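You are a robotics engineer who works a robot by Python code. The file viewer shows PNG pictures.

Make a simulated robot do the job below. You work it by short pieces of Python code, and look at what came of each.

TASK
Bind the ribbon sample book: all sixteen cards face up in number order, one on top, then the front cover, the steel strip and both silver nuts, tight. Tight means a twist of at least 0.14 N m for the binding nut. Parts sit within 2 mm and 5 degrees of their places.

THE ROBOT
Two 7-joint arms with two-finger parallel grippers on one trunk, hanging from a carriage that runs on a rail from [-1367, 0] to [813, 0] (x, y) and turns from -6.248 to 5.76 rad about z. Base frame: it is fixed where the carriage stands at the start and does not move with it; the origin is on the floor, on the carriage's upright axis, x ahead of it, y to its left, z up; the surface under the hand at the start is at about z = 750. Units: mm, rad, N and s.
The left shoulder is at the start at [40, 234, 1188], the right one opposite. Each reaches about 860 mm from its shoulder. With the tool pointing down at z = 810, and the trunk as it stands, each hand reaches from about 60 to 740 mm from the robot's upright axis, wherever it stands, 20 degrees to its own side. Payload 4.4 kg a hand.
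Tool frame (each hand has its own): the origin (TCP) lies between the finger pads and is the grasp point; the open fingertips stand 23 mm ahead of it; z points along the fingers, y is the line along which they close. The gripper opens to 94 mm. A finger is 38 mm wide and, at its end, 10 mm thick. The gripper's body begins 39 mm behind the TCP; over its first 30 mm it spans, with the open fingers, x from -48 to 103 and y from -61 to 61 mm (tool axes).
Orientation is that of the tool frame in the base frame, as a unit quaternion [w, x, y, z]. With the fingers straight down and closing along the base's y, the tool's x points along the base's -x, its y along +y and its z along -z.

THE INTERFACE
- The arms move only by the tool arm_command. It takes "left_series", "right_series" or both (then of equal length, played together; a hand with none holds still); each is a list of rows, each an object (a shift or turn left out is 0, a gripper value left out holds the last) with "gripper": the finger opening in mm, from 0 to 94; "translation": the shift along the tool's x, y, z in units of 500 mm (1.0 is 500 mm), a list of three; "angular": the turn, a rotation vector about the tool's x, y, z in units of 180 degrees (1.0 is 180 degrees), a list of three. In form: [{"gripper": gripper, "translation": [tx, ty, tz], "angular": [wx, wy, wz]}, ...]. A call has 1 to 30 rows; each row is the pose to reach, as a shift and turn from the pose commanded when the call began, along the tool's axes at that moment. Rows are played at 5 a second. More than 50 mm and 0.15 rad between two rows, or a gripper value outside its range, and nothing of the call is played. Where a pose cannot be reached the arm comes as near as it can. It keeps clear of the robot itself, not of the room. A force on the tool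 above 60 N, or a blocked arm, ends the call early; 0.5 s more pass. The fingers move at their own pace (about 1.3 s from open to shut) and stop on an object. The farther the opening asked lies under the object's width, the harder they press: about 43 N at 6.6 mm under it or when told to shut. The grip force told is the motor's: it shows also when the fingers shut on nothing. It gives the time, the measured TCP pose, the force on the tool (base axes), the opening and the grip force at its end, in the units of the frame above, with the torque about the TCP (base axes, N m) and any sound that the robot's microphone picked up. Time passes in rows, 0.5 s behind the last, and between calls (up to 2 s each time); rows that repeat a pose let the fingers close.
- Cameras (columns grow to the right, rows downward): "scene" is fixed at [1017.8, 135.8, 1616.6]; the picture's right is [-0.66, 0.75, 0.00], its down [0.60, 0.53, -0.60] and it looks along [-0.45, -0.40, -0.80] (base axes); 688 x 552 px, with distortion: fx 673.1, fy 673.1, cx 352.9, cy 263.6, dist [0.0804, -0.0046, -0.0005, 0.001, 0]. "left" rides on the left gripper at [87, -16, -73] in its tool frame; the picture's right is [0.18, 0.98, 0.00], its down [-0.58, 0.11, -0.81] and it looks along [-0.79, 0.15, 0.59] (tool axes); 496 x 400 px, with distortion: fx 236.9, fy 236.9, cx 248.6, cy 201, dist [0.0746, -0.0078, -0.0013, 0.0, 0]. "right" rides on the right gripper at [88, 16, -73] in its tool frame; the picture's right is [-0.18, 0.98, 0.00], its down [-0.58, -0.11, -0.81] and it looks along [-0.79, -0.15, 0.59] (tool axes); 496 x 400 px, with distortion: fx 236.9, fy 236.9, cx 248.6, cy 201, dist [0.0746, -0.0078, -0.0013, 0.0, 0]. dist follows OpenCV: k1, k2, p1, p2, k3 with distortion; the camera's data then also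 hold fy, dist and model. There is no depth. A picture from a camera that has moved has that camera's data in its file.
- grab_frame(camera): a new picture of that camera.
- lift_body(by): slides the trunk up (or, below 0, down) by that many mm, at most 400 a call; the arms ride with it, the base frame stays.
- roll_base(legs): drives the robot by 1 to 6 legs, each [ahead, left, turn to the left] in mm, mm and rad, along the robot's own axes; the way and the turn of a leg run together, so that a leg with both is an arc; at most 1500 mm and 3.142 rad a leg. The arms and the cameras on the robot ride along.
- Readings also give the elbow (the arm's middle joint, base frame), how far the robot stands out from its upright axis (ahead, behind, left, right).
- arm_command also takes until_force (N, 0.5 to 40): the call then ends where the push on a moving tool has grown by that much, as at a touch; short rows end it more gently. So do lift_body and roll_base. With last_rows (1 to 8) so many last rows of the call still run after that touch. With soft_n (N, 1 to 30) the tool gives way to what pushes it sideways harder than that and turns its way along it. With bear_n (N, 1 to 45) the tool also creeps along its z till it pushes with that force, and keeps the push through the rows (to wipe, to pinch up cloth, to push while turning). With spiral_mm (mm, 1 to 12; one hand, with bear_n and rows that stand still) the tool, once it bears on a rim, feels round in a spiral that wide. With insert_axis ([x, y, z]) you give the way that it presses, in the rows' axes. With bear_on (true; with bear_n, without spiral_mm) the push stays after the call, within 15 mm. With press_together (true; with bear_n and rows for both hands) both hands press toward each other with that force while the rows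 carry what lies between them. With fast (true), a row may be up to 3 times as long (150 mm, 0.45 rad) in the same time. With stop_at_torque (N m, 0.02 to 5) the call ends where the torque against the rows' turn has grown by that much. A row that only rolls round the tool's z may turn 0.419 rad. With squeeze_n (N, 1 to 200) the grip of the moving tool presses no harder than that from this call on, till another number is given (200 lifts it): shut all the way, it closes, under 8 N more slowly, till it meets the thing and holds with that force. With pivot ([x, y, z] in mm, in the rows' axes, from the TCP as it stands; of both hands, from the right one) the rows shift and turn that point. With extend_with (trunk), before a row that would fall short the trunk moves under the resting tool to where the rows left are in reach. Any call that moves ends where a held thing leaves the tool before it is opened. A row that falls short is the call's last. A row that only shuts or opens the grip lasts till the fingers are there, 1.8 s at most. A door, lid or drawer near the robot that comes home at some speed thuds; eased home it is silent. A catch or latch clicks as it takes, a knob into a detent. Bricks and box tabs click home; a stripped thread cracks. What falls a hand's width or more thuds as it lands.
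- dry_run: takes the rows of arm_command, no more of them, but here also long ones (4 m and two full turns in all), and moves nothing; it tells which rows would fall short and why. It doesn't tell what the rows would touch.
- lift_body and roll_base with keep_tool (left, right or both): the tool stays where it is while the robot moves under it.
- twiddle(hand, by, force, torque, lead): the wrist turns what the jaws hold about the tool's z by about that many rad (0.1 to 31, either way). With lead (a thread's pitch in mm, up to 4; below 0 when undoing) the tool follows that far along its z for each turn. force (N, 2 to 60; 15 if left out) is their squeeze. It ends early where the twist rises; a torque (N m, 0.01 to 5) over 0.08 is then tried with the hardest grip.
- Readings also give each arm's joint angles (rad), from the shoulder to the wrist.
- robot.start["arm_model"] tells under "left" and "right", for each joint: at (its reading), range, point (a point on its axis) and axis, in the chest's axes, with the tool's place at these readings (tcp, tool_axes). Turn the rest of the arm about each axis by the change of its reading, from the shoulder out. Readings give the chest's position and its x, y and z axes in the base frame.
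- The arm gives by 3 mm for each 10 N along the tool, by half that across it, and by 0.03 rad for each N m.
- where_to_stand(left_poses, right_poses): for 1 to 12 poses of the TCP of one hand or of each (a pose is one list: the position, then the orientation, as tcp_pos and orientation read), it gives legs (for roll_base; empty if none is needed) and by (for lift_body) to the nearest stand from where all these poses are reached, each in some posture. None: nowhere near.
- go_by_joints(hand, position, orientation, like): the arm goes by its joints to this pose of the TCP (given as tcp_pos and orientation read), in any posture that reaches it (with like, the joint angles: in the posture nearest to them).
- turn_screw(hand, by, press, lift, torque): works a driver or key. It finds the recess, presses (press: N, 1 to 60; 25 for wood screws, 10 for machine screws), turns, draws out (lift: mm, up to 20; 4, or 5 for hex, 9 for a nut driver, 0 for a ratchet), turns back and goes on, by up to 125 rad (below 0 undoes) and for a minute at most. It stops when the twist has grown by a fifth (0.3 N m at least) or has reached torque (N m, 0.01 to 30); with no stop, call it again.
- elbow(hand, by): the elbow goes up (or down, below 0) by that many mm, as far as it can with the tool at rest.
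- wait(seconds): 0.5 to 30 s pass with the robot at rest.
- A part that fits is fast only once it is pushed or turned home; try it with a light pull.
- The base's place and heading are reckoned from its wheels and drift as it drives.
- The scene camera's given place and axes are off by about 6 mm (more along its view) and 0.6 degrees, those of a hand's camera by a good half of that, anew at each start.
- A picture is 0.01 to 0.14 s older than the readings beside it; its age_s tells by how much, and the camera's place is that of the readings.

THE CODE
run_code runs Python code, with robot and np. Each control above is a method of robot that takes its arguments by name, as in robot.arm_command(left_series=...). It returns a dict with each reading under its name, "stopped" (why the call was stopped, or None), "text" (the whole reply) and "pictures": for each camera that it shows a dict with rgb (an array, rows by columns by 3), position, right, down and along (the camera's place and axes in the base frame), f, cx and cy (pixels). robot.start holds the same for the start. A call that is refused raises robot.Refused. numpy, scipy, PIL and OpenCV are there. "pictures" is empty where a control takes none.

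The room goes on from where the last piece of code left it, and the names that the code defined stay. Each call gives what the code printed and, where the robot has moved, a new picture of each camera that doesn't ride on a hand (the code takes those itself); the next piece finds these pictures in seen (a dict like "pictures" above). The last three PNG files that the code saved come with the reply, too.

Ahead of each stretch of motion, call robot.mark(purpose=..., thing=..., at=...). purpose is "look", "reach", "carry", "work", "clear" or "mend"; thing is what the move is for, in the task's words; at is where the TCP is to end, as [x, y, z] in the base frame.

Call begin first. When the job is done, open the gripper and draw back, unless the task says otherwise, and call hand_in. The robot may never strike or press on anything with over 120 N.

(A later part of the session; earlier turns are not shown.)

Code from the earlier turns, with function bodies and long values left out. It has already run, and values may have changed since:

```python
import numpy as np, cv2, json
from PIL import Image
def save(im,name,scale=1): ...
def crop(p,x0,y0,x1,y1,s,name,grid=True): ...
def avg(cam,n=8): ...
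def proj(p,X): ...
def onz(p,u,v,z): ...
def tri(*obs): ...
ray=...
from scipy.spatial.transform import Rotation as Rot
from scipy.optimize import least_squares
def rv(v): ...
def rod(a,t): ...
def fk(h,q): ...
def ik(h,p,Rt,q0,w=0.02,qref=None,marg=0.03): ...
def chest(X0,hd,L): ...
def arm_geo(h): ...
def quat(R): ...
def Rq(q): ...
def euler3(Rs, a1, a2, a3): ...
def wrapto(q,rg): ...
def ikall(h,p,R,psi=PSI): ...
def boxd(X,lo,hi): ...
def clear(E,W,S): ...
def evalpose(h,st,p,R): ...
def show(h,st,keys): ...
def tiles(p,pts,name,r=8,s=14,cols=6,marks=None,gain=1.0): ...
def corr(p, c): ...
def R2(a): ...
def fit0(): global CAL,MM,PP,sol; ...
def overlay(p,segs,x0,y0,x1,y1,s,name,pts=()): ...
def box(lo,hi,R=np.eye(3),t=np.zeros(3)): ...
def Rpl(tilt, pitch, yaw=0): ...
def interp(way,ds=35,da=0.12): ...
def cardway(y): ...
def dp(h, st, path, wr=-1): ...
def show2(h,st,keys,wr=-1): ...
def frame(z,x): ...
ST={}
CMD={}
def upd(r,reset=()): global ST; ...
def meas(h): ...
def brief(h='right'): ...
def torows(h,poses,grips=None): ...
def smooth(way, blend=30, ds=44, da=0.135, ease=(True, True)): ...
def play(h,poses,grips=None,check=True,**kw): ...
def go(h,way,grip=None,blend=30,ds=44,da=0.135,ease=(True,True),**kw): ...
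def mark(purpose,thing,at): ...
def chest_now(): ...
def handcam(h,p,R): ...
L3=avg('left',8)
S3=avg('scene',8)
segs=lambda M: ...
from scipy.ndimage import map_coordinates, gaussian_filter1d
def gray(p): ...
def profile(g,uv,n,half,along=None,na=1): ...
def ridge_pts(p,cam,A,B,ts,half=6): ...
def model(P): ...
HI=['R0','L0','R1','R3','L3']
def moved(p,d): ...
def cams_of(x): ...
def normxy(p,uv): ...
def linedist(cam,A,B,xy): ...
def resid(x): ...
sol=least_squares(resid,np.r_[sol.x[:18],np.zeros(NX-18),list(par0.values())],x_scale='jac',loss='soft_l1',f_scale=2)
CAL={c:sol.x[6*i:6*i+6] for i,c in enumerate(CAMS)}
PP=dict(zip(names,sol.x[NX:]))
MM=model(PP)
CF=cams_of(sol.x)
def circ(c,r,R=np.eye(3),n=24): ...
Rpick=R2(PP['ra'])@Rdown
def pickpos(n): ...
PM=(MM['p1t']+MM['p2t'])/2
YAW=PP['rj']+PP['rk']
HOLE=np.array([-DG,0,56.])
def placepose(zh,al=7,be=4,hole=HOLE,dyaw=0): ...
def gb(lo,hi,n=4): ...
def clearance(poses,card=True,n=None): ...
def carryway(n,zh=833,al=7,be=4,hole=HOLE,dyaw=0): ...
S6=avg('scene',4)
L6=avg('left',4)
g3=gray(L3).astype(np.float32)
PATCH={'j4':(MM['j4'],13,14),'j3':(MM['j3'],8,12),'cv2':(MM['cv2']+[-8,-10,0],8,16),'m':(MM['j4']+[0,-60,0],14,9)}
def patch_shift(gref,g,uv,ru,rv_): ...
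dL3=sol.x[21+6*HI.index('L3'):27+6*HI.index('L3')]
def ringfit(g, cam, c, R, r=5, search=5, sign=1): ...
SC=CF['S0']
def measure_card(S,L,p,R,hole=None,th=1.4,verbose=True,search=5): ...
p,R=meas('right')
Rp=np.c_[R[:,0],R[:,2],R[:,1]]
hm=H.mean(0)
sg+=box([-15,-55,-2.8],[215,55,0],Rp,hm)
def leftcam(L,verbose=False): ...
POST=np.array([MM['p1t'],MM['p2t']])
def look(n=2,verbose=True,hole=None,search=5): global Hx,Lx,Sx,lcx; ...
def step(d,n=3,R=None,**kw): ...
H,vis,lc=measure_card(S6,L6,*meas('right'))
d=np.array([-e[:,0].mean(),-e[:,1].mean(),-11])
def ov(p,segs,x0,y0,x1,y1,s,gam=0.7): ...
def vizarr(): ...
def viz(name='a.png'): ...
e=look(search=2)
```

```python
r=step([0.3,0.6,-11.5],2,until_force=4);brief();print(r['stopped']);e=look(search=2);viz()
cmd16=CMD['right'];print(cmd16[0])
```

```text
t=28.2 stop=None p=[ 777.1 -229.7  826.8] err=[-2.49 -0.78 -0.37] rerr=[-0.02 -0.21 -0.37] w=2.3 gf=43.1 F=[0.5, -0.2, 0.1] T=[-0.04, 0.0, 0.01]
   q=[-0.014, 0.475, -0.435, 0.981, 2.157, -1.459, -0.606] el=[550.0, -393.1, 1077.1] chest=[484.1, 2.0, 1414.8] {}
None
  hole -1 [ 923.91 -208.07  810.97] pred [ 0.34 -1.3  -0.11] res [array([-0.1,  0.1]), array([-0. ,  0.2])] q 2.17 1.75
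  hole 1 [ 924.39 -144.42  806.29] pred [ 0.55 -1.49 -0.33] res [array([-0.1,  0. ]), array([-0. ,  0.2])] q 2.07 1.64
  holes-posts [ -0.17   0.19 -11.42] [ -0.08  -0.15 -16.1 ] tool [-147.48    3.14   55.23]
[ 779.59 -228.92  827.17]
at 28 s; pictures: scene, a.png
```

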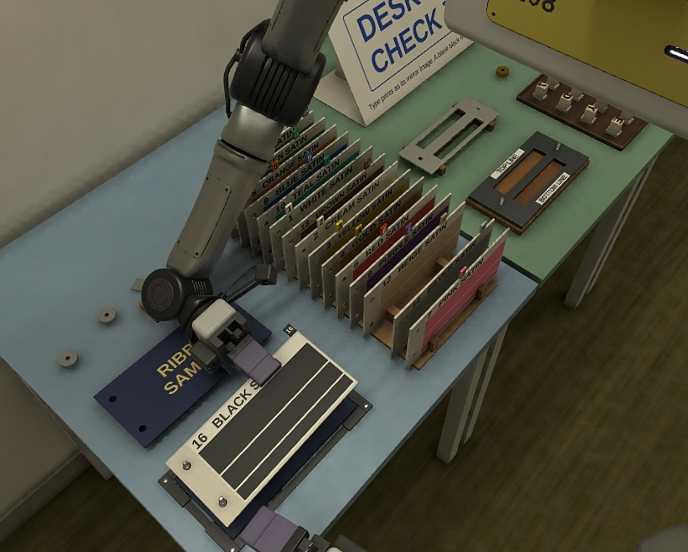

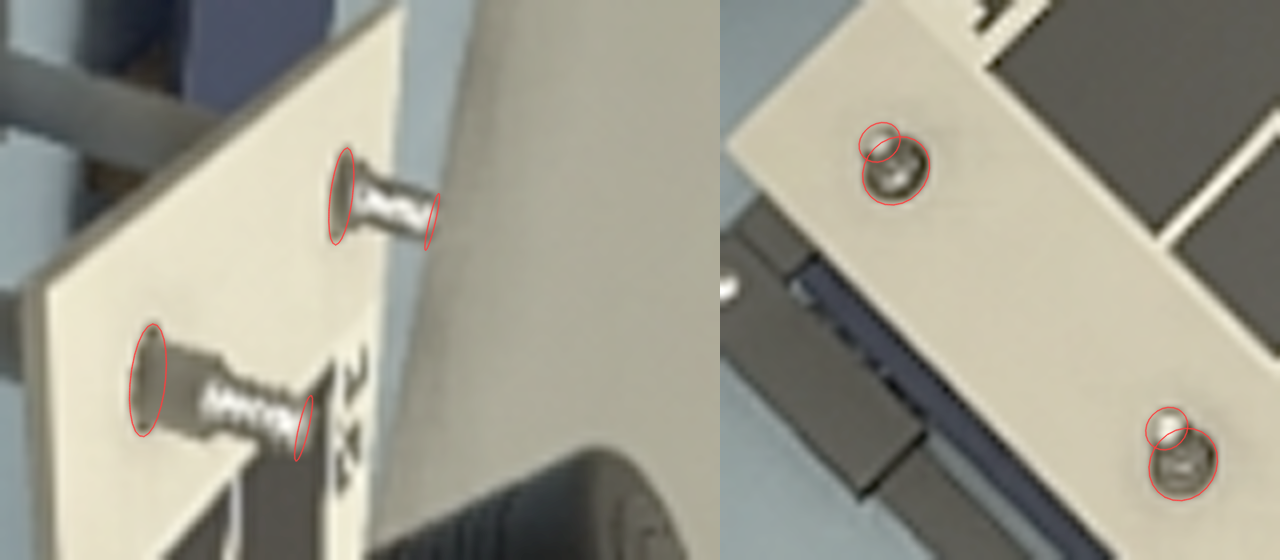

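```python
p0,R0_=CMD['right'];pw=p0-R0_[:,2]*38
mark('clear','card 16',pw)
play('right',[CMD['right']],[13],check=False);brief()
La=robot.grab_frame(camera='left')['pictures']['left']
r=step(pw-p0,4);brief();print(r['text'].split('\n')[-3:])
Lb=avg('left',2);Sb=avg('scene',2)
Image.fromarray(np.hstack([cv2.resize(x['rgb'][:255,110:330],None,fx=3,fy=3,interpolation=cv2.INTER_CUBIC) for x in(La,Lb)])).save('a.png')
```

```text
t=29.0 stop=None p=[ 778.4 -230.9  827.6] err=[-1.19 -1.98  0.43] rerr=[-0.01 -0.28 -0.12] w=13.5 gf=0.0 F=[0.1, 0.1, -0.3] T=[-0.05, -0.02, 0.0]
   q=[-0.01, 0.476, -0.435, 0.979, 2.154, -1.463, -0.604] el=[550.1, -396.1, 1074.3] chest=[484.1, 2.0, 1414.8] {}
t=30.2 stop=None p=[ 777.4 -267.5  831.9] err=[-2.28 -0.68  2.1 ] rerr=[-0.01 -0.28 -0.12] w=13.5 gf=0.1 F=[0.6, -0.4, -0.6] T=[-0.02, 0.02, 0.0]
   q=[0.005, 0.511, -0.41, 0.927, 2.169, -1.534, -0.623] el=[558.8, -405.5, 1081.1] chest=[484.2, 2.0, 1414.8] {}
['stands out: [548.0, 94.0, 365.0, 492.0]', 'chest position: [484.2, 2.0, 1414.8]', 'chest axes: [[1.0, 0.0072, 0.0], [-0.0072, 1.0, -0.0001], [0.0, 0.0001, 1.0]]']
at 30 s; pictures: scene, a.png
```

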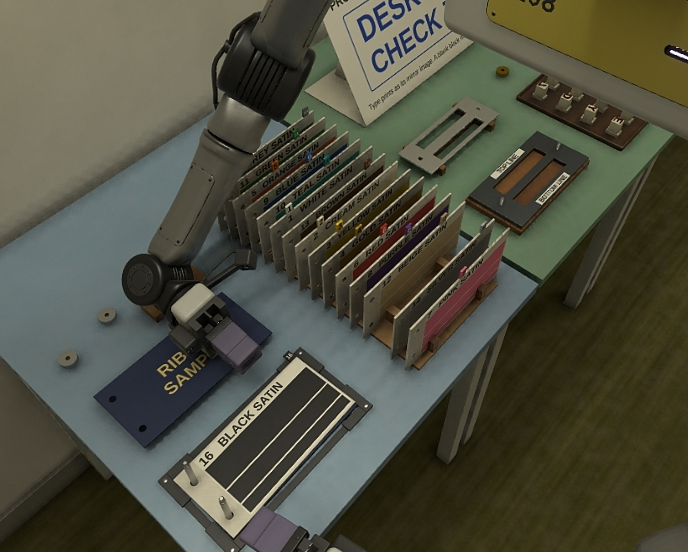

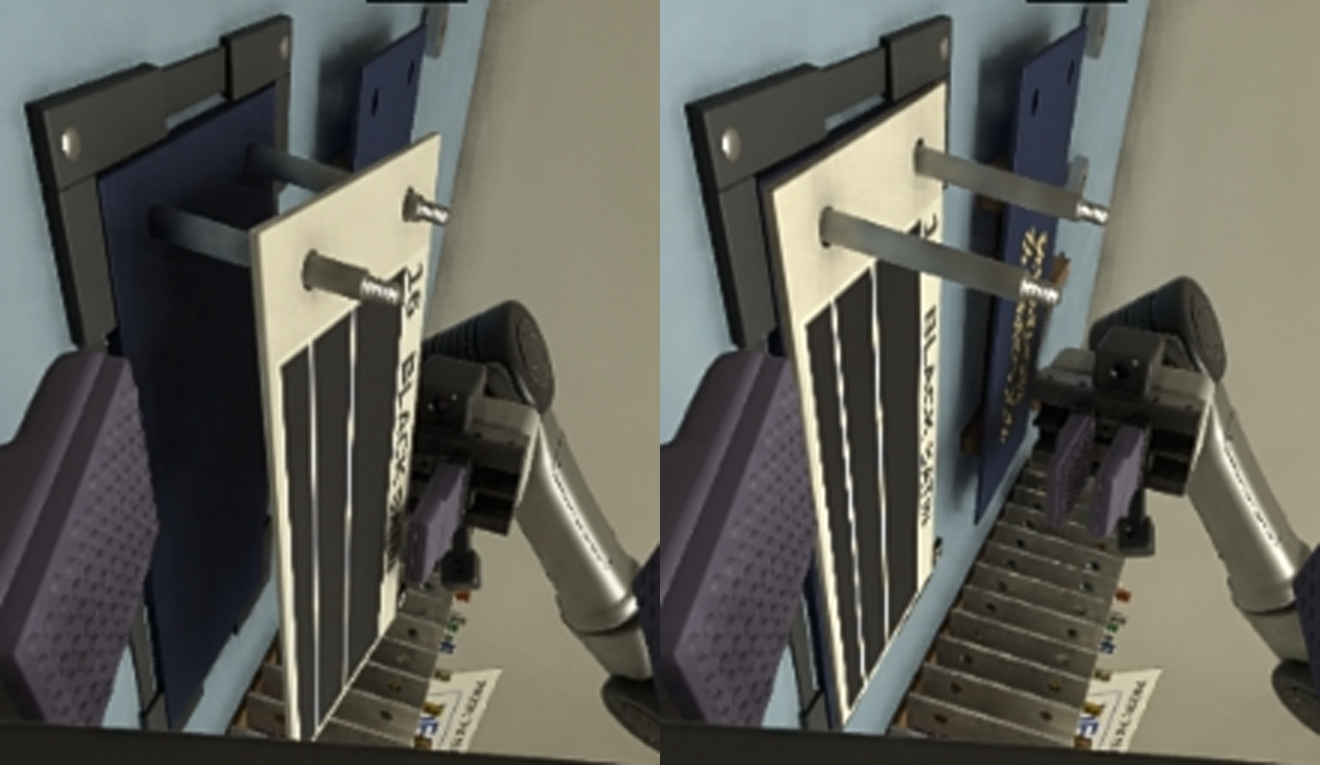

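```python
RB=R2(YAW);OB=np.array([PM[0],PM[1],0])   # book frame: origin between the posts
def rect(img,z,xr=(-235,35),yr=(-80,75),s=4,cam=None,O=None,Rm=None):
    cam=SC if cam is None else cam;O=OB if O is None else O;Rm=RB if Rm is None else Rm
    xs=np.arange(xr[1],xr[0],-1/s);ys=np.arange(yr[0],yr[1],1/s);X,Y=np.meshgrid(xs,ys)
    P_=np.c_[X.ravel(),Y.ravel(),np.zeros(X.size)]@Rm.T+[O[0],O[1],z];uv=proj(cam,P_).astype(np.float32)
    return cv2.remap(img,uv[:,0].reshape(X.shape),uv[:,1].reshape(X.shape),cv2.INTER_CUBIC),(lambda x,y:(int(round((xr[1]-x)*s)),int(round((y-yr[0])*s))))
def rectview(S,z):
    im,f=rect(S['rgb'],z);im=np.clip(255*(im/255.)**0.8,0,255).astype(np.uint8).copy()
    cv2.rectangle(im,f(15,-55),f(-215,55),(255,0,0),1)
    for y in(-32,32):cv2.circle(im,f(0,y),20,(255,0,0),1)
    return im
Image.fromarray(np.vstack([rectview(Sb,758.9),rectview(S3,755.9)])).save('a.png')
p,R=meas('right')
```

```text
at 30 s; pictures: a.png
```

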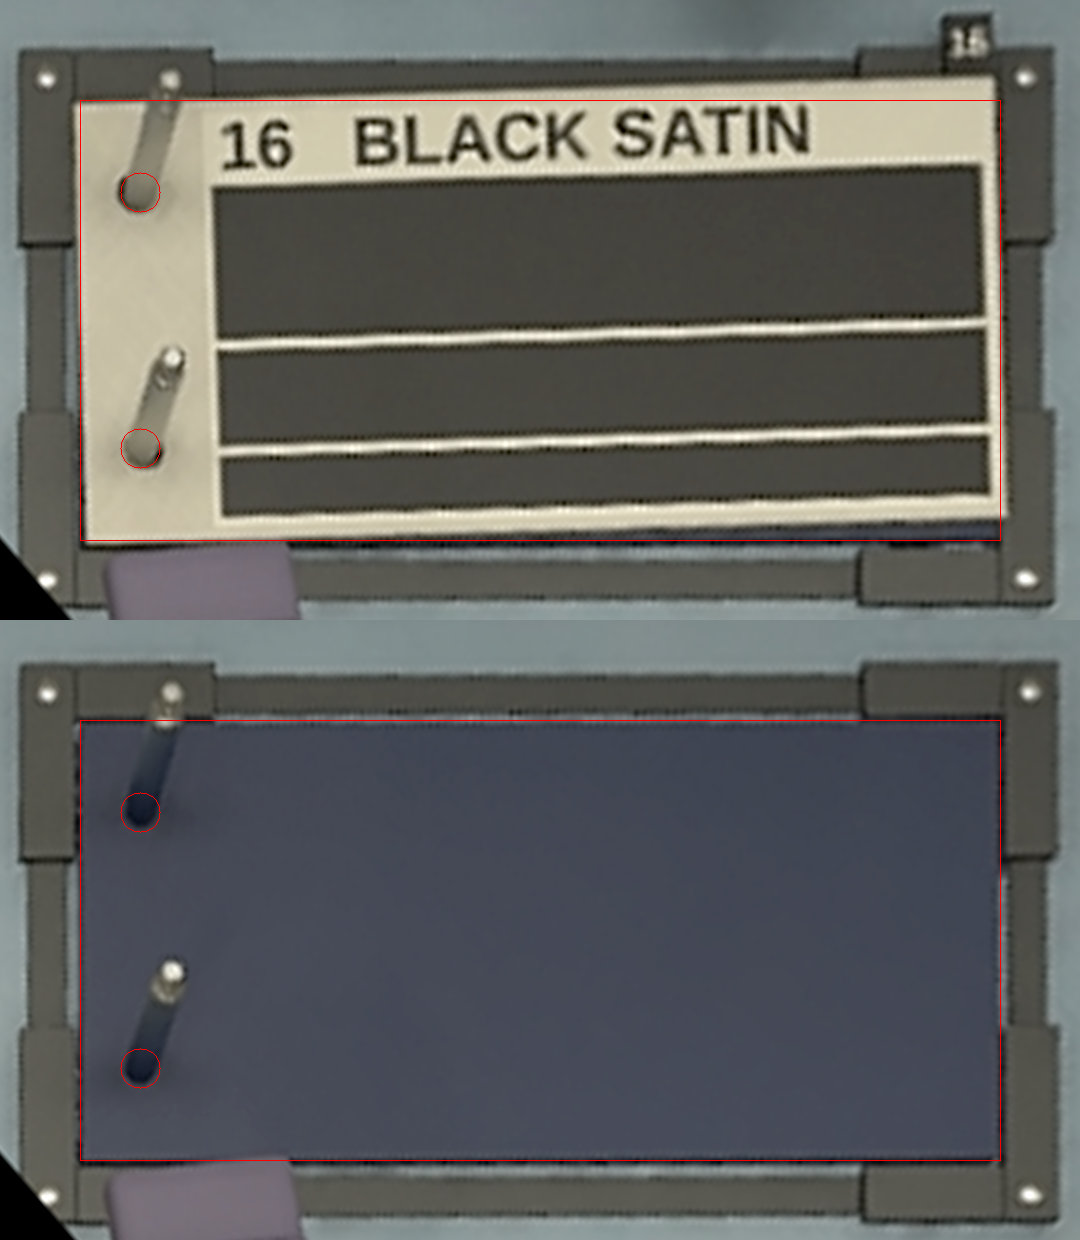

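```python
sg0=onz(SC,364,125,752);print('sign foot',sg0,onz(SC,494,27,752))
o,d=ray(CF['L3'],276,223);print('sign top',o+d*(sg0[0]-o[0])/d[0])
print('table back',onz(SC,242,97,752),onz(SC,0,248,752),'table end',onz(SC,0,360,752),onz(SC,150,513,752))
def reachway(n,pw,Rw):
    p0=pickpos(n)
    return [(pw+[-5,0,30],Rw),(np.array([680,0.6*pw[1]+0.4*p0[1],935]),Rpl(2,50,YAW)),(p0+[45,0,70],Rpick),(p0+[0,0,48],Rpick),(p0,Rpick)]
way=reachway(15,*CMD['right']);poses,idx=smooth([CMD['right']]+way,25);print(len(poses))
for (p,R),c_ in zip(poses,clearance(poses,False)):print(p.round(),np.degrees(np.arccos(np.clip(-R[2,2],-1,1))).round(),c_.round())
print(robot.dry_run(right_series=torows('right',poses))['text'])
```

```text
sign foot [ 263.32 -489.07  752.  ] [-156.11 -479.47  752.  ]
sign top [ 263.32 -601.74  964.92]
table back [ 359.52 -722.17  752.  ] [ 874.79 -735.15  752.  ] table end [ 986.31 -552.98  752.  ] [ 984.14 -222.23  752.  ]
17
[ 777. -267.  844.] 86.0 [142. 234.  49. 999. 795.]
[ 767. -274.  866.] 82.0 [158. 241.  40. 999. 820.]
[ 752. -289.  878.] 75.0 [183. 255.  35. 999. 839.]
[ 737. -303.  890.] 68.0 [208. 270.  43. 999. 858.]
[ 721. -318.  902.] 60.0 [233. 285.  59. 999. 878.]
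[ 706. -333.  914.] 53.0 [257. 301.  59. 999. 899.]
[ 691. -348.  926.] 45.0 [281. 317.  59. 999. 919.]
[ 670. -366.  935.] 38.0 [307. 339.  63. 999. 936.]
[ 638. -391.  936.] 30.0 [341. 370.  68. 999. 945.]
[ 606. -416.  936.] 23.0 [376. 403.  76. 999. 954.]
[ 573. -442.  936.] 15.0 [411. 436.  84. 999. 962.]
[ 541. -467.  937.] 8.0 [446. 471.  95. 999. 970.]
[ 506. -490.  934.] 1.0 [481. 506.  97. 999. 974.]
[ 472. -495.  918.] 0.0 [505. 529.  81. 999. 959.]
[ 461. -495.  892.] 0.0 [508. 531.  55. 999. 933.]
[ 461. -495.  874.] 0.0 [504. 528.  37. 999. 915.]
[ 461. -495.  867.] 0.0 [503. 527.  30. 999. 908.]
every row is in reach
at 30 s; pictures: scene
```

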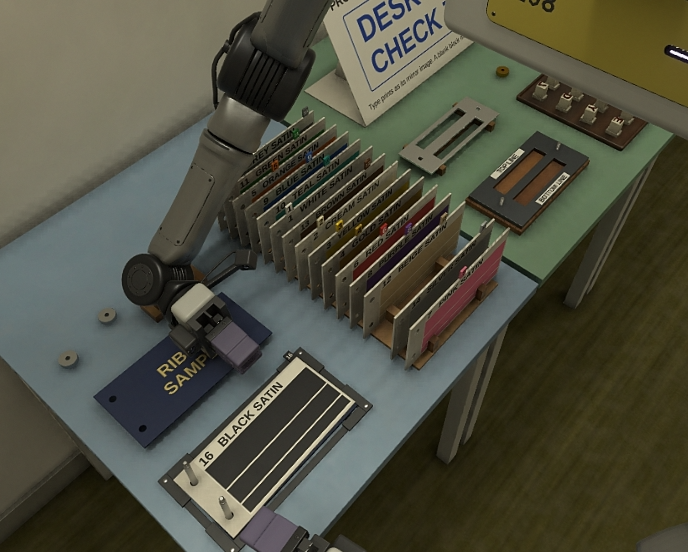

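```python
def card_offset(n,Rimg):
    # lateral place of the card's top edge in the tool frame, from the hand camera
    cam=corr(Rimg,CAL['right']+sol.x[21+6*HI.index('R3'):27+6*HI.index('R3')]*0.5);pts=ridge_pts(Rimg,cam,MM[f'a{n}'],MM[f'b{n}'],np.linspace(0.72,0.97,14),9)
    if len(pts)<3:return None
    p,R=meas('right');return np.median([(onz(cam,*uv,PP['az'])-p)@R[:,1] for uv,w in pts]),len(pts)
mark('reach','card 15',pickpos(15))
w_=way[:-2]+[(pickpos(15)+[0,0,52],Rpick),(pickpos(15)+[0,0,36],Rpick)]
go('right',w_,blend=25);brief()
Rx=avg('right',2);print(card_offset(15,Rx));save(Rx['rgb'],'a.png',2)
```

```text
t=34.1 stop=None p=[ 458.1 -494.6  905.5] err=[-2.89  0.11  2.36] rerr=[ 0.11 -0.11 -0.08] w=13.5 gf=0.1 F=[-0.1, 0.5, -0.2] T=[0.01, -0.03, 0.02]
   q=[-0.757, 1.513, -0.986, 1.969, -0.398, -0.469, 1.909] el=[506.8, -607.0, 1369.3] chest=[484.0, -0.8, 1415.6] {}
(np.float64(1.4158357009892848), 6)
at 34 s; pictures: scene, a.png
```

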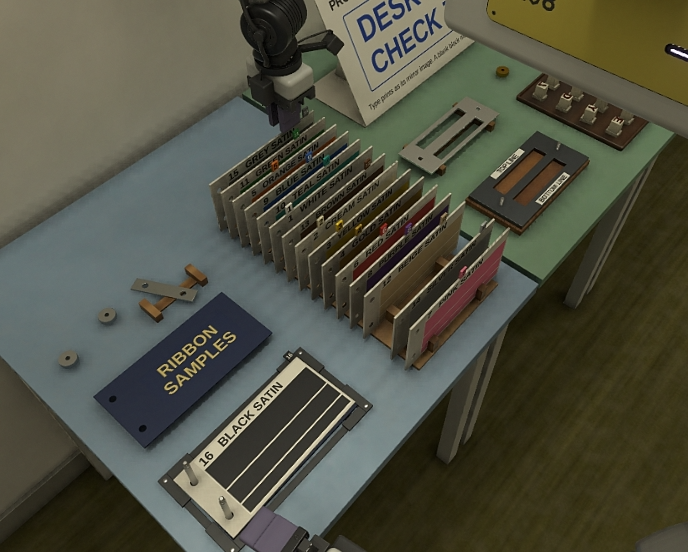

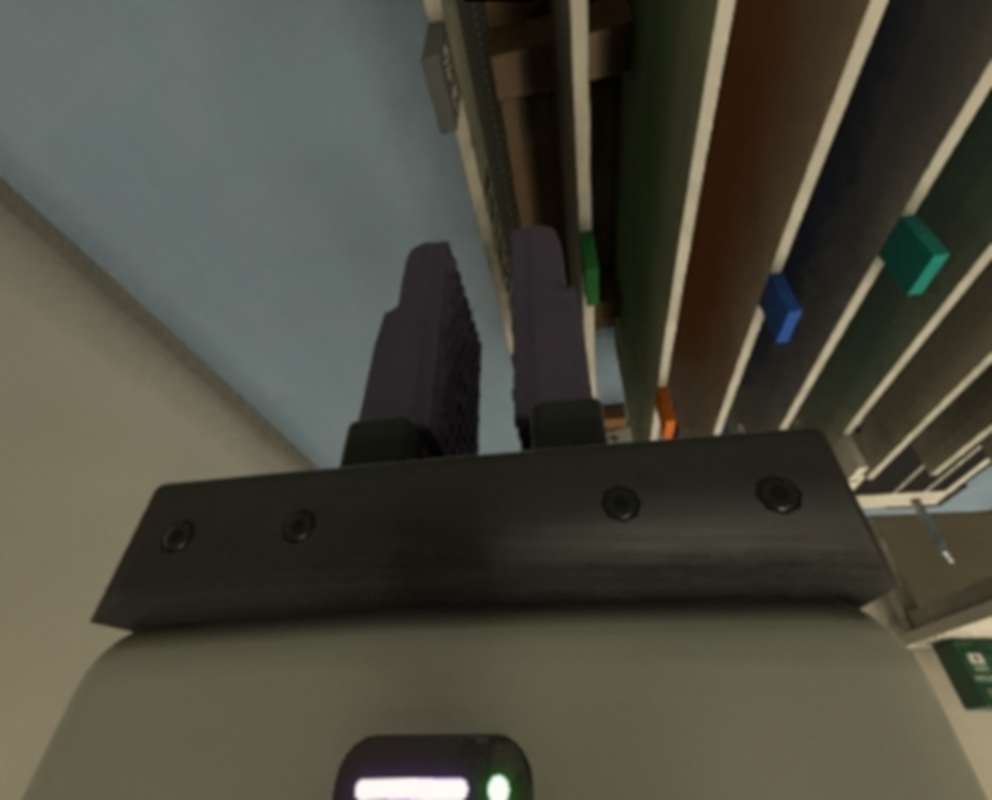

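```python
def grasp_from_hover(n,dy=0):
    pg=pickpos(n)+[0,dy,0]
    poses,_=smooth([CMD['right'],(pg,Rpick)],10,ds=30)
    play('right',poses+[poses[-1]],[None]*len(poses)+[0],check=False);brief()
    return ST['right_gripper_force']>30 and 1.5<ST['right_gripper_width']<4.5
FINAL=cmd16[0].copy();RF=cmd16[1]
def carry(n,zh=24,dz=0,off=np.zeros(3)):
    p0=CMD['right'][0];ex=R2(PP['ra'])@[1,0,0];ph=FINAL+off+[0,0,zh+dz]
    way=[(p0+[0,0,45],Rpick),(p0+ex*270+[0,0,85],Rpick),(ph+[0,0,45],Rpl(6.5,6,YAW)),(ph+[0,0,22],RF),(ph,RF)]
    poses,idx=smooth([CMD['right']]+way,22)
    c_=clearance(poses);assert c_[:-4,0].min()>12 and c_[:,1].min()>12 and c_[:,2].min()>15 and c_[:,3].min()>12,c_.round()
    mark('carry',f'card {n}',FINAL+[0,0,dz])
    play('right',poses);brief()
ok=grasp_from_hover(15,1.0);print(ok)
if ok:
    Rx=avg('right',2);gp=meas('right')
    carry(15,zh=25);e=look();viz()
```

```text
t=36.0 stop=None p=[ 460.5 -494.8  870. ] err=[-0.49 -1.09  2.86] rerr=[ 0.11 -0.   -0.08] w=2.5 gf=42.7 F=[0.2, 0.4, 0.2] T=[0.01, -0.02, 0.03]
   q=[-0.642, 1.421, -1.049, 1.866, -0.307, -0.431, 1.787] el=[490.6, -598.7, 1337.3] chest=[484.6, -0.5, 1414.3] {}
True
t=40.9 stop=None p=[ 779.  -232.   853.1] err=[-0.59 -3.08  0.93] rerr=[-0.02 -0.21 -0.37] w=2.5 gf=43.0 F=[0.5, 0.3, -0.1] T=[-0.01, 0.05, -0.01]
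   q=[-0.04, 0.559, -0.501, 1.129, 2.243, -1.377, -0.555] el=[543.0, -421.1, 1087.9] chest=[484.5, -0.5, 1414.3] {}
  hole -1 [ 927.29 -207.71  835.9 ] pred [ 1.82  1.36 -1.47] res [array([-0.2,  0.1]), array([-0.1,  0.3])] q 2.47 1.64
  hole 1 [ 927.45 -143.77  831.29] pred [ 1.7   1.46 -1.63] res [array([-0.1,  0.1]), array([-0.1,  0.2])] q 1.98 2.22
  holes-posts [ 3.2   0.56 13.51] [2.97 0.5  8.9 ] tool [-148.91    2.17   58.12]
at 41 s; pictures: scene, a.png
```

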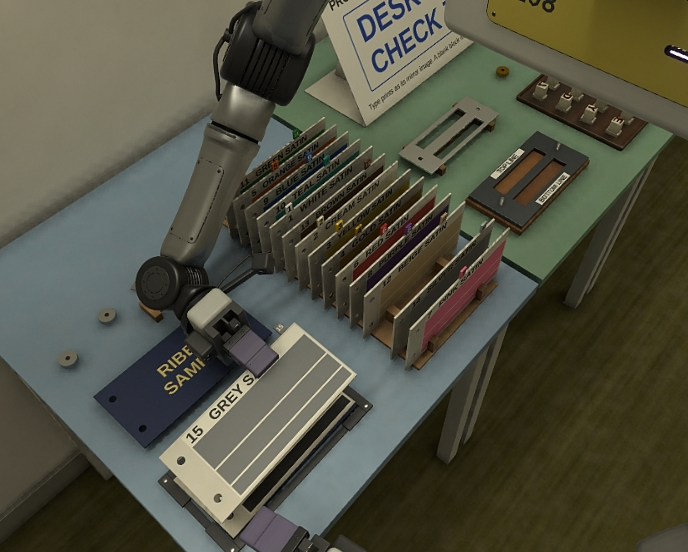

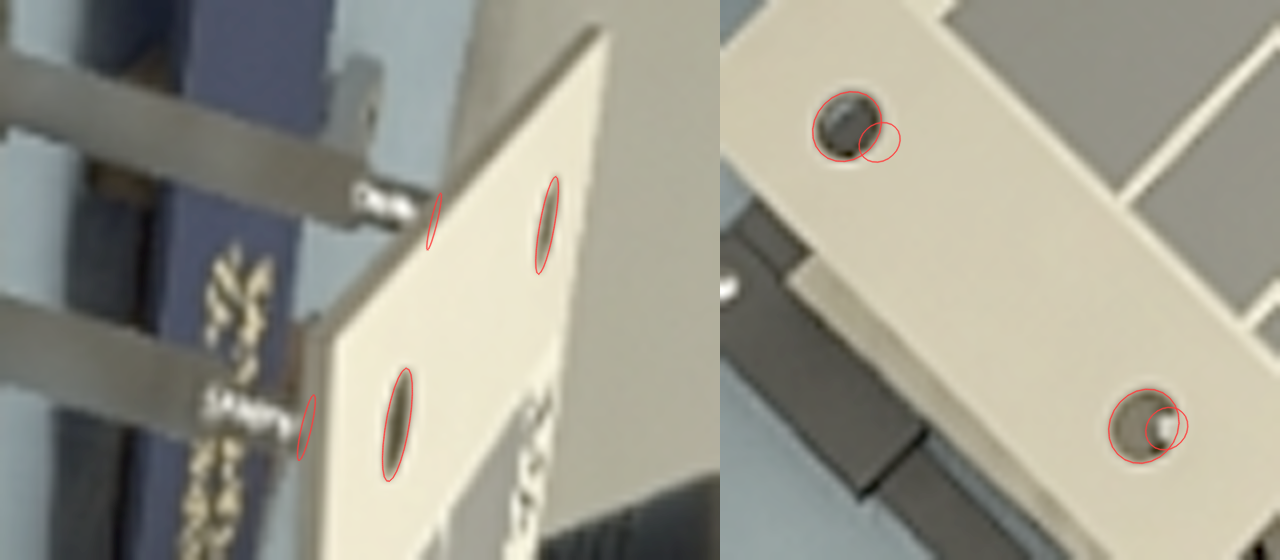

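```python
def tips(S):
    g=gray(S);out=[]
    for X in POST0:
        uv,q=ringfit(g,SC,X,np.eye(3),r=2.7,search=1.0,sign=-1);out.append(np.r_[onz(SC,*uv,X[2])[:2]-X[:2],q])
    return np.array(out)
POST0=POST.copy();print(tips(S3),tips(Sb))
TGT=np.array([0.17,0.1])
def corr_rows(e,drop,first=3.0):
    p0,R0=CMD['right'];c=-(e[:,:2].mean(0)-TGT);dyaw=0.7*(e[1,0]-e[0,0])/64
    hm=Hx.mean(0);Rn=R2(dyaw)@R0;pn=hm+R2(dyaw)@(p0-hm)+[c[0],c[1],0]
    zs=[first*0.5,first]+list(np.linspace(first,drop,int(np.ceil((drop-first)/6))+1)[1:])
    return [((p0+(pn-p0)*(0.7 if i==0 else 1))-[0,0,z],Rn) for i,z in enumerate(zs)]
play('right',corr_rows(e,e[1,2]+4.5),check=False);brief();e=look(search=2.5);viz();print(tips(Sx))
```

```text
[[-0.03 -0.4   1.84]
 [-0.02 -0.03  2.34]] [[0.05 0.   1.86]
 [0.12 0.6  0.69]]
t=42.0 stop=None p=[ 775.6 -231.3  840.7] err=[-0.94 -2.33  1.93] rerr=[-0.01 -0.21 -0.06] w=2.5 gf=42.7 F=[-0.4, 0.5, -0.6] T=[-0.02, 0.03, -0.02]
   q=[-0.026, 0.536, -0.504, 1.066, 2.234, -1.4, -0.59] el=[544.0, -411.5, 1084.4] chest=[484.6, -0.4, 1414.3] {}
  hole -1 [ 924.25 -207.43  823.38] pred [ 2.25  0.53 -1.59] res [array([-0.1,  0. ]), array([-0. ,  0.1])] q 2.7 1.95
  hole 1 [ 924.33 -143.98  818.45] pred [ 2.23  0.14 -2.07] res [array([-0.1,  0. ]), array([-0. ,  0.2])] q 2.36 1.89
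  holes-posts [0.17 0.83 0.99] [-0.14  0.3  -3.94] tool [-149.44    1.88   57.06]
[[-0.03  0.22  1.93]
 [-0.07  0.95  1.94]]
at 42 s; pictures: scene, a.png
```

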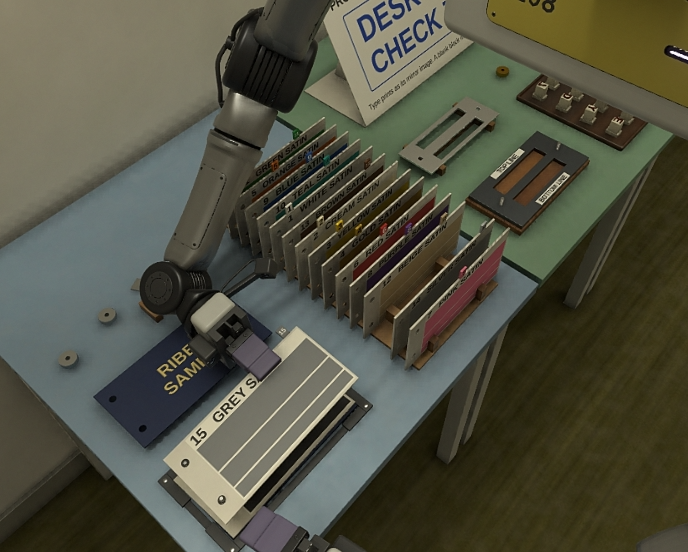

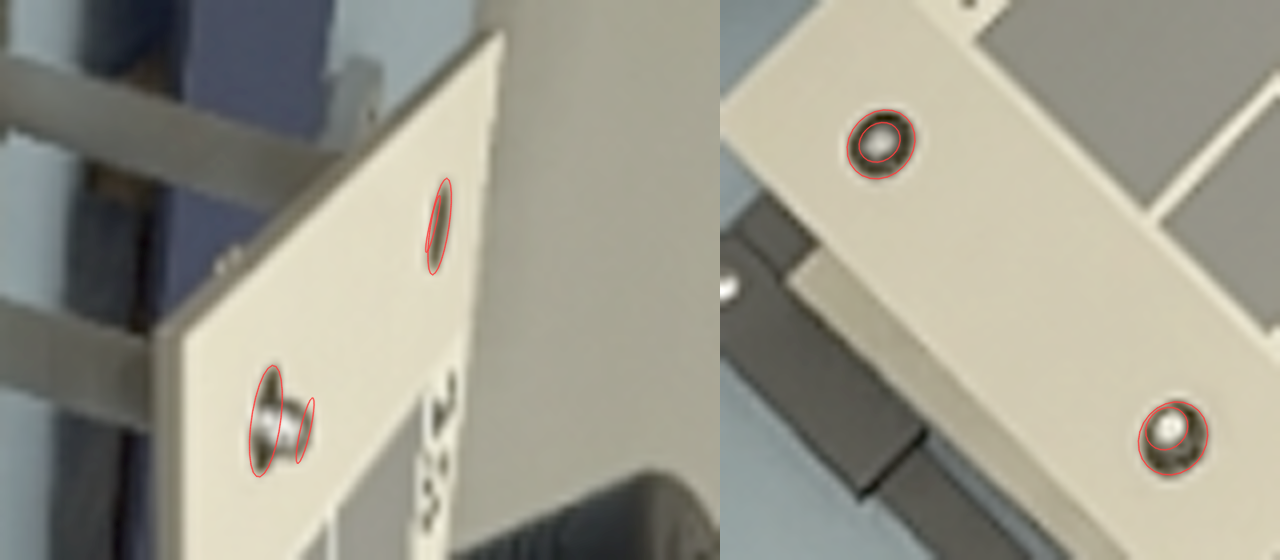

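```python
POST=POST0+[0,0.4,0]
def finish(n,e,depth=11.3):
    c=-(e[:,:2].mean(0)-TGT)*0.8;drop=e[0,2]+depth;p0,R0=CMD['right']
    r=play('right',[(p0+[c[0],c[1],-min(3,drop/3)],R0),(p0+[c[0],c[1],-drop],R0)],check=False,until_force=4);brief()
    e=look(search=2,verbose=False,hole=(Hx.mean(0)-p0)@R0-[0,1.4,0] if False else hole_now())
    return r['stopped'] is None and e[0,2]<-9 and e[1,2]<-9,e
def hole_now(): return HT-[0,1.4,0]
HT=((Hx-meas('right')[0])@meas('right')[1]).mean(0)
e=Hx-POST
ok,e=finish(15,e);print(ok);A=vizarr()
def release_and_reach(n,nxt,hover=True):
    p0,R0=CMD['right'];pw=p0-R0[:,2]*38
    mark('clear',f'card {n}',pw)
    play('right',[(p0,R0)]+[(p0+(pw-p0)*f,R0) for f in(0.15,0.5,0.85,1)],[12.5]*5,check=False)
    global Lr,Sr
    Lr=avg('left',2);Sr=avg('scene',2)
if ok:
    release_and_reach(15,14);brief()
    Image.fromarray(A).save('a.png');Image.fromarray(np.hstack([rectview(Sr,761.9),cv2.resize(Lr['rgb'][:248,110:300],None,fx=2.5,fy=2.5,interpolation=cv2.INTER_CUBIC)])).save('b.png');print(tips(Sr))
```

```text
t=42.9 stop=None p=[ 775.6 -230.6  828.1] err=[-1.06 -1.58  1.62] rerr=[ 0.06 -0.28 -0.15] w=2.5 gf=43.1 F=[-0.7, -0.1, -1.2] T=[-0.03, 0.04, -0.02]
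   q=[-0.003, 0.51, -0.51, 0.991, 2.225, -1.426, -0.627] el=[552.6, -403.6, 1078.9] chest=[484.6, -0.4, 1414.3] {}
  holes-posts [ -0.22   0.74 -10.97] [ -0.43   0.46 -15.7 ] tool [-148.94    2.28   56.96]
True
t=44.7 stop=None p=[ 776.  -269.   830.8] err=[-0.66 -2.07  1.69] rerr=[-0.02 -0.21 -0.22] w=12.2 gf=0.0 F=[-0.4, -0.9, 0.3] T=[-0.01, -0.02, -0.02]
   q=[0.021, 0.55, -0.513, 0.92, 2.262, -1.496, -0.663] el=[559.5, -415.9, 1090.2] chest=[484.7, -0.5, 1414.6] {}
[[ 0.02 -0.03  1.84]
 [ 0.12  0.6   0.7 ]]
at 45 s; pictures: scene, a.png, b.png
```

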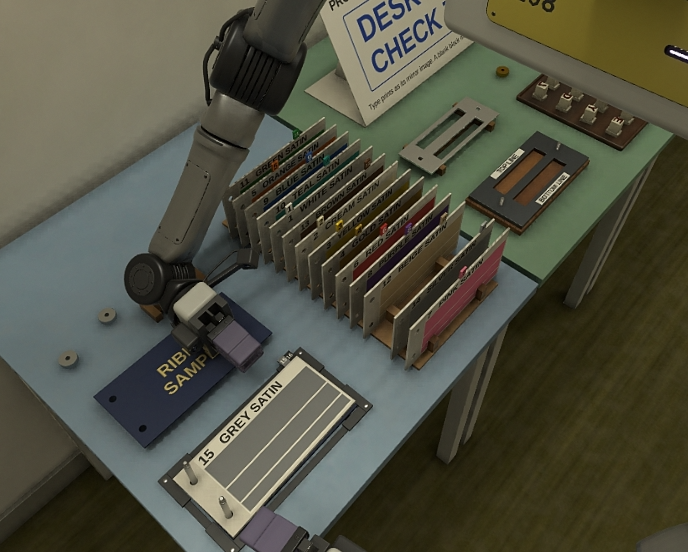

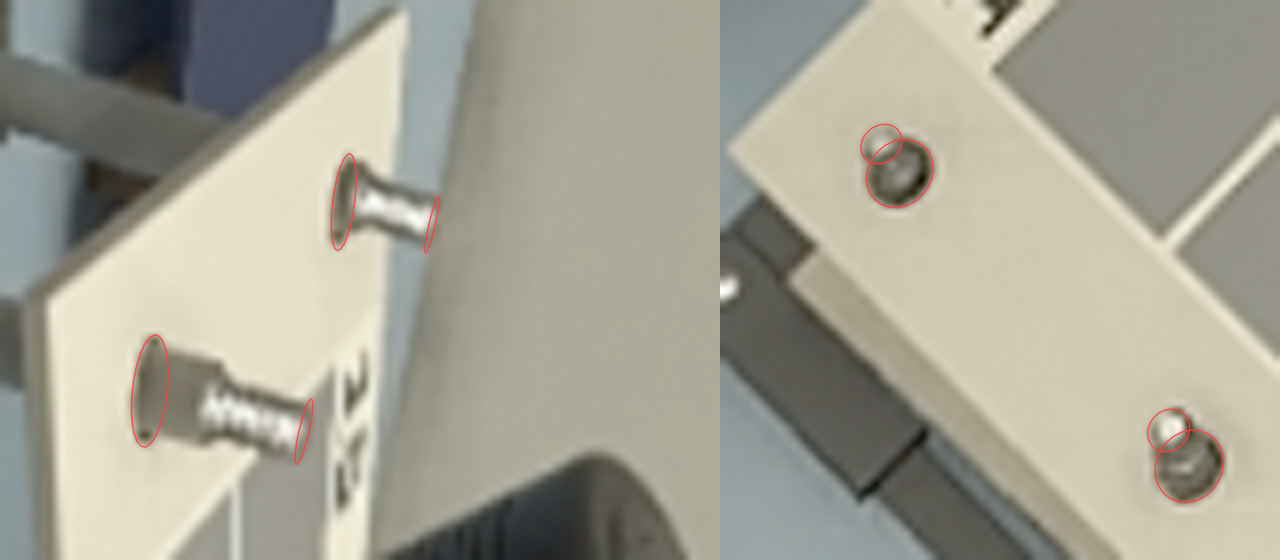

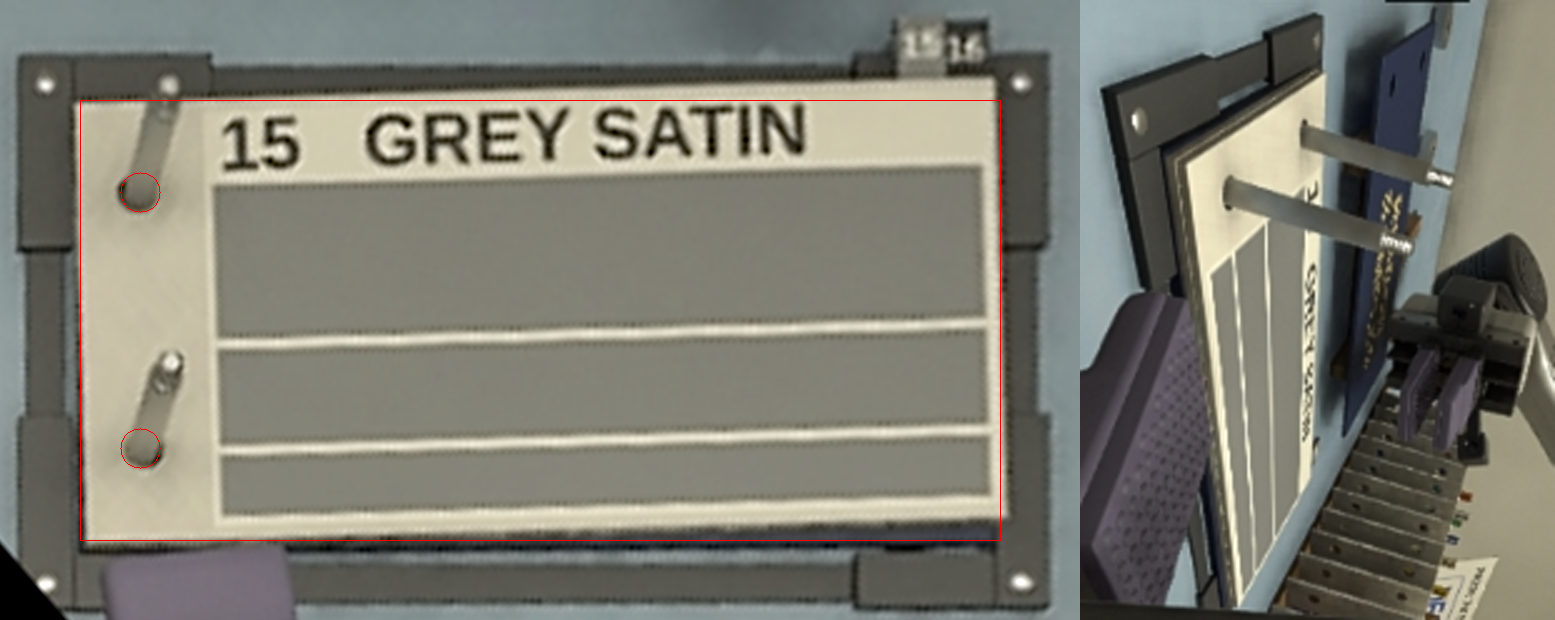

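```python
TH=3.0
def stack_top(k): return PP['kz']+TH*k
def reach_grasp(n):
    pw,Rw=CMD['right'];p0=pickpos(n)+[0,0.5,-1.0]
    way=[(pw+[-5,0,30],Rw),(np.array([690,0.55*pw[1]+0.45*p0[1],935]),Rpl(2,50,YAW)),(p0+[60,0,72],Rpick),(p0+[0,0,58],Rpick),(p0+[0,0,30],Rpick)]
    poses,_=smooth([CMD['right']]+way,22,ease=(True,False))
    poses+=[(p0+[0,0,z],Rpick) for z in(14,4,0,0)]
    c_=clearance(poses,False);assert c_[:,2].min()>15 and c_[:,1].min()>15,c_.round()
    mark('reach',f'card {n}',p0)
    r=play('right',poses,[None]*(len(poses)-1)+[0]);brief()
    assert r['stopped'] is None and ST['right_gripper_force']>30 and 1.5<ST['right_gripper_width']<4.5,'grasp'
def thread(n,e,depth=11.0):
    global HT
    p,R=meas('right');HT=((Hx-p)@R).mean(0)
    p0,R0=CMD['right'];c=-(e[:,:2].mean(0)-TGT);drop=e[0,2]+depth
    assert np.abs(c).max()<6 and e[1,2]>5,'hover'
    f=min(3.0,e[1,2]-4.5)
    rows=[(p0+[c[0],c[1],-f],R0),(p0+[c[0]+0.15,c[1]-0.3,-drop/2],R0),(p0+[c[0]+0.3,c[1]-0.6,-drop],R0)]
    r=play('right',rows,check=False,until_force=4);brief()
    e=look(search=2,verbose=False,hole=hole_now())
    return r['stopped'] is None and e[0,2]<-depth+2 and e[1,2]<-depth+2,e
def card_pose(S,z):
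    # swing of the top card from the two light gaps between its ribbons
    im,f=rect(S['rgb'],z,s=4);g=im.astype(float)@[.3,.5,.2];out=[]
    for x in(-35,-80,-150,-195):
        u=f(x,0)[0];pr=gaussian_filter1d(g[:,u-16:u+16].mean(1),1.5);v0=f(0,-61)[1]
        sc=[pr[f(0,6.7+d)[1]]*2-pr[f(0,3.2+d)[1]]-pr[f(0,10.2+d)[1]]+pr[f(0,33.2+d)[1]]*2-pr[f(0,29.7+d)[1]]-pr[f(0,36.7+d)[1]] for d in np.arange(-8,8,.25)]
        out.append(np.arange(-8,8,.25)[int(np.argmax(sc))])
    k=np.polyfit([-35,-80,-150,-195],out,1);return dict(deg=round(float(np.degrees(k[0])),2),mid=round(float(np.polyval(k,-100)),1),far=round(float(np.polyval(k,-215)),1))
VIS=[]
def cycle(n,dz=0,depth=11.0):
    k=17-n
    reach_grasp(n)
    carry(n,zh=24,dz=0,off=np.array([-1.2,-0.3,0]));e=look(verbose=False);Sh=Sx
    ok,e=thread(n,e,depth);A=vizarr()
    if not ok: Image.fromarray(A).save('a.png');raise RuntimeError('not threaded')
    release_and_reach(n,None);brief()
    print('card',n,card_pose(Sr,stack_top(k)),tips(Sr)[0])
    VIS.append(np.hstack([cv2.resize(A,None,fx=0.555,fy=0.555,interpolation=cv2.INTER_AREA)[:310],cv2.resize(rectview(Sr,stack_top(k)),None,fx=.5,fy=.5,interpolation=cv2.INTER_AREA),cv2.resize(Lr['rgb'][:248,110:300],None,fx=1.25,fy=1.25,interpolation=cv2.INTER_CUBIC)]))
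print(card_pose(Sb,758.9),card_pose(Sr,761.9))
POST=POST0+[0,0.35,0]
cycle(14);Image.fromarray(VIS[-1]).save('a.png')
```

```text
{'deg': 1.72, 'mid': -2.9, 'far': -6.4} {'deg': 1.58, 'mid': -2.9, 'far': -6.1}
t=49.4 stop=None p=[ 462.  -130.7  867.2] err=[-0.65 -1.09  1.06] rerr=[ 0.11 -0.34 -0.08] w=2.6 gf=42.7 F=[-0.4, -0.8, -0.1] T=[-0.01, 0.03, 0.07]
   q=[-0.585, 0.599, -1.059, 2.103, -0.265, -1.328, 1.218] el=[356.8, -427.1, 1134.8] chest=[484.6, -0.5, 1414.2] {}
t=54.5 stop=None p=[ 777.4 -231.1  853.2] err=[-0.99 -1.88  2.03] rerr=[-0.   -0.04 -0.05] w=2.3 gf=43.0 F=[-0.3, -0.6, -0.3] T=[0.03, 0.0, 0.01]
   q=[-0.091, 0.45, -0.271, 1.129, 2.035, -1.496, -0.476] el=[526.1, -388.6, 1073.8] chest=[484.2, 0.1, 1412.5] {}
  holes-posts [ 0.    0.42 13.58] [-0.87  0.49  8.95] tool [-147.34    2.26   56.65]
t=56.0 stop=None p=[ 779.3 -232.3  826.1] err=[ 0.   -2.13 -0.49] rerr=[ 0.01 -0.03  0.11] w=2.3 gf=43.4 F=[0.3, 0.5, 0.5] T=[-0.05, -0.02, 0.0]
   q=[-0.031, 0.414, -0.286, 0.972, 2.018, -1.538, -0.564] el=[546.5, -376.0, 1067.0] chest=[484.3, 0.1, 1412.5] {}
  holes-posts [  0.82  -0.4  -11.94] [ -0.1   -0.62 -16.48] tool [-146.2     3.75   56.36]
t=57.8 stop=None p=[ 778.7 -270.3  830.2] err=[-0.69 -2.22  0.98] rerr=[-0.   -0.04 -0.05] w=12.4 gf=0.0 F=[-0.3, -0.1, -0.1] T=[-0.01, -0.03, -0.01]
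   q=[-0.014, 0.454, -0.262, 0.913, 2.035, -1.607, -0.59] el=[550.1, -391.2, 1072.9] chest=[484.3, 0.1, 1412.5] {}
card 14 {'deg': 1.54, 'mid': -2.9, 'far': -6.0} [-0.03 -0.58  1.81]
at 58 s; pictures: scene, a.png
```

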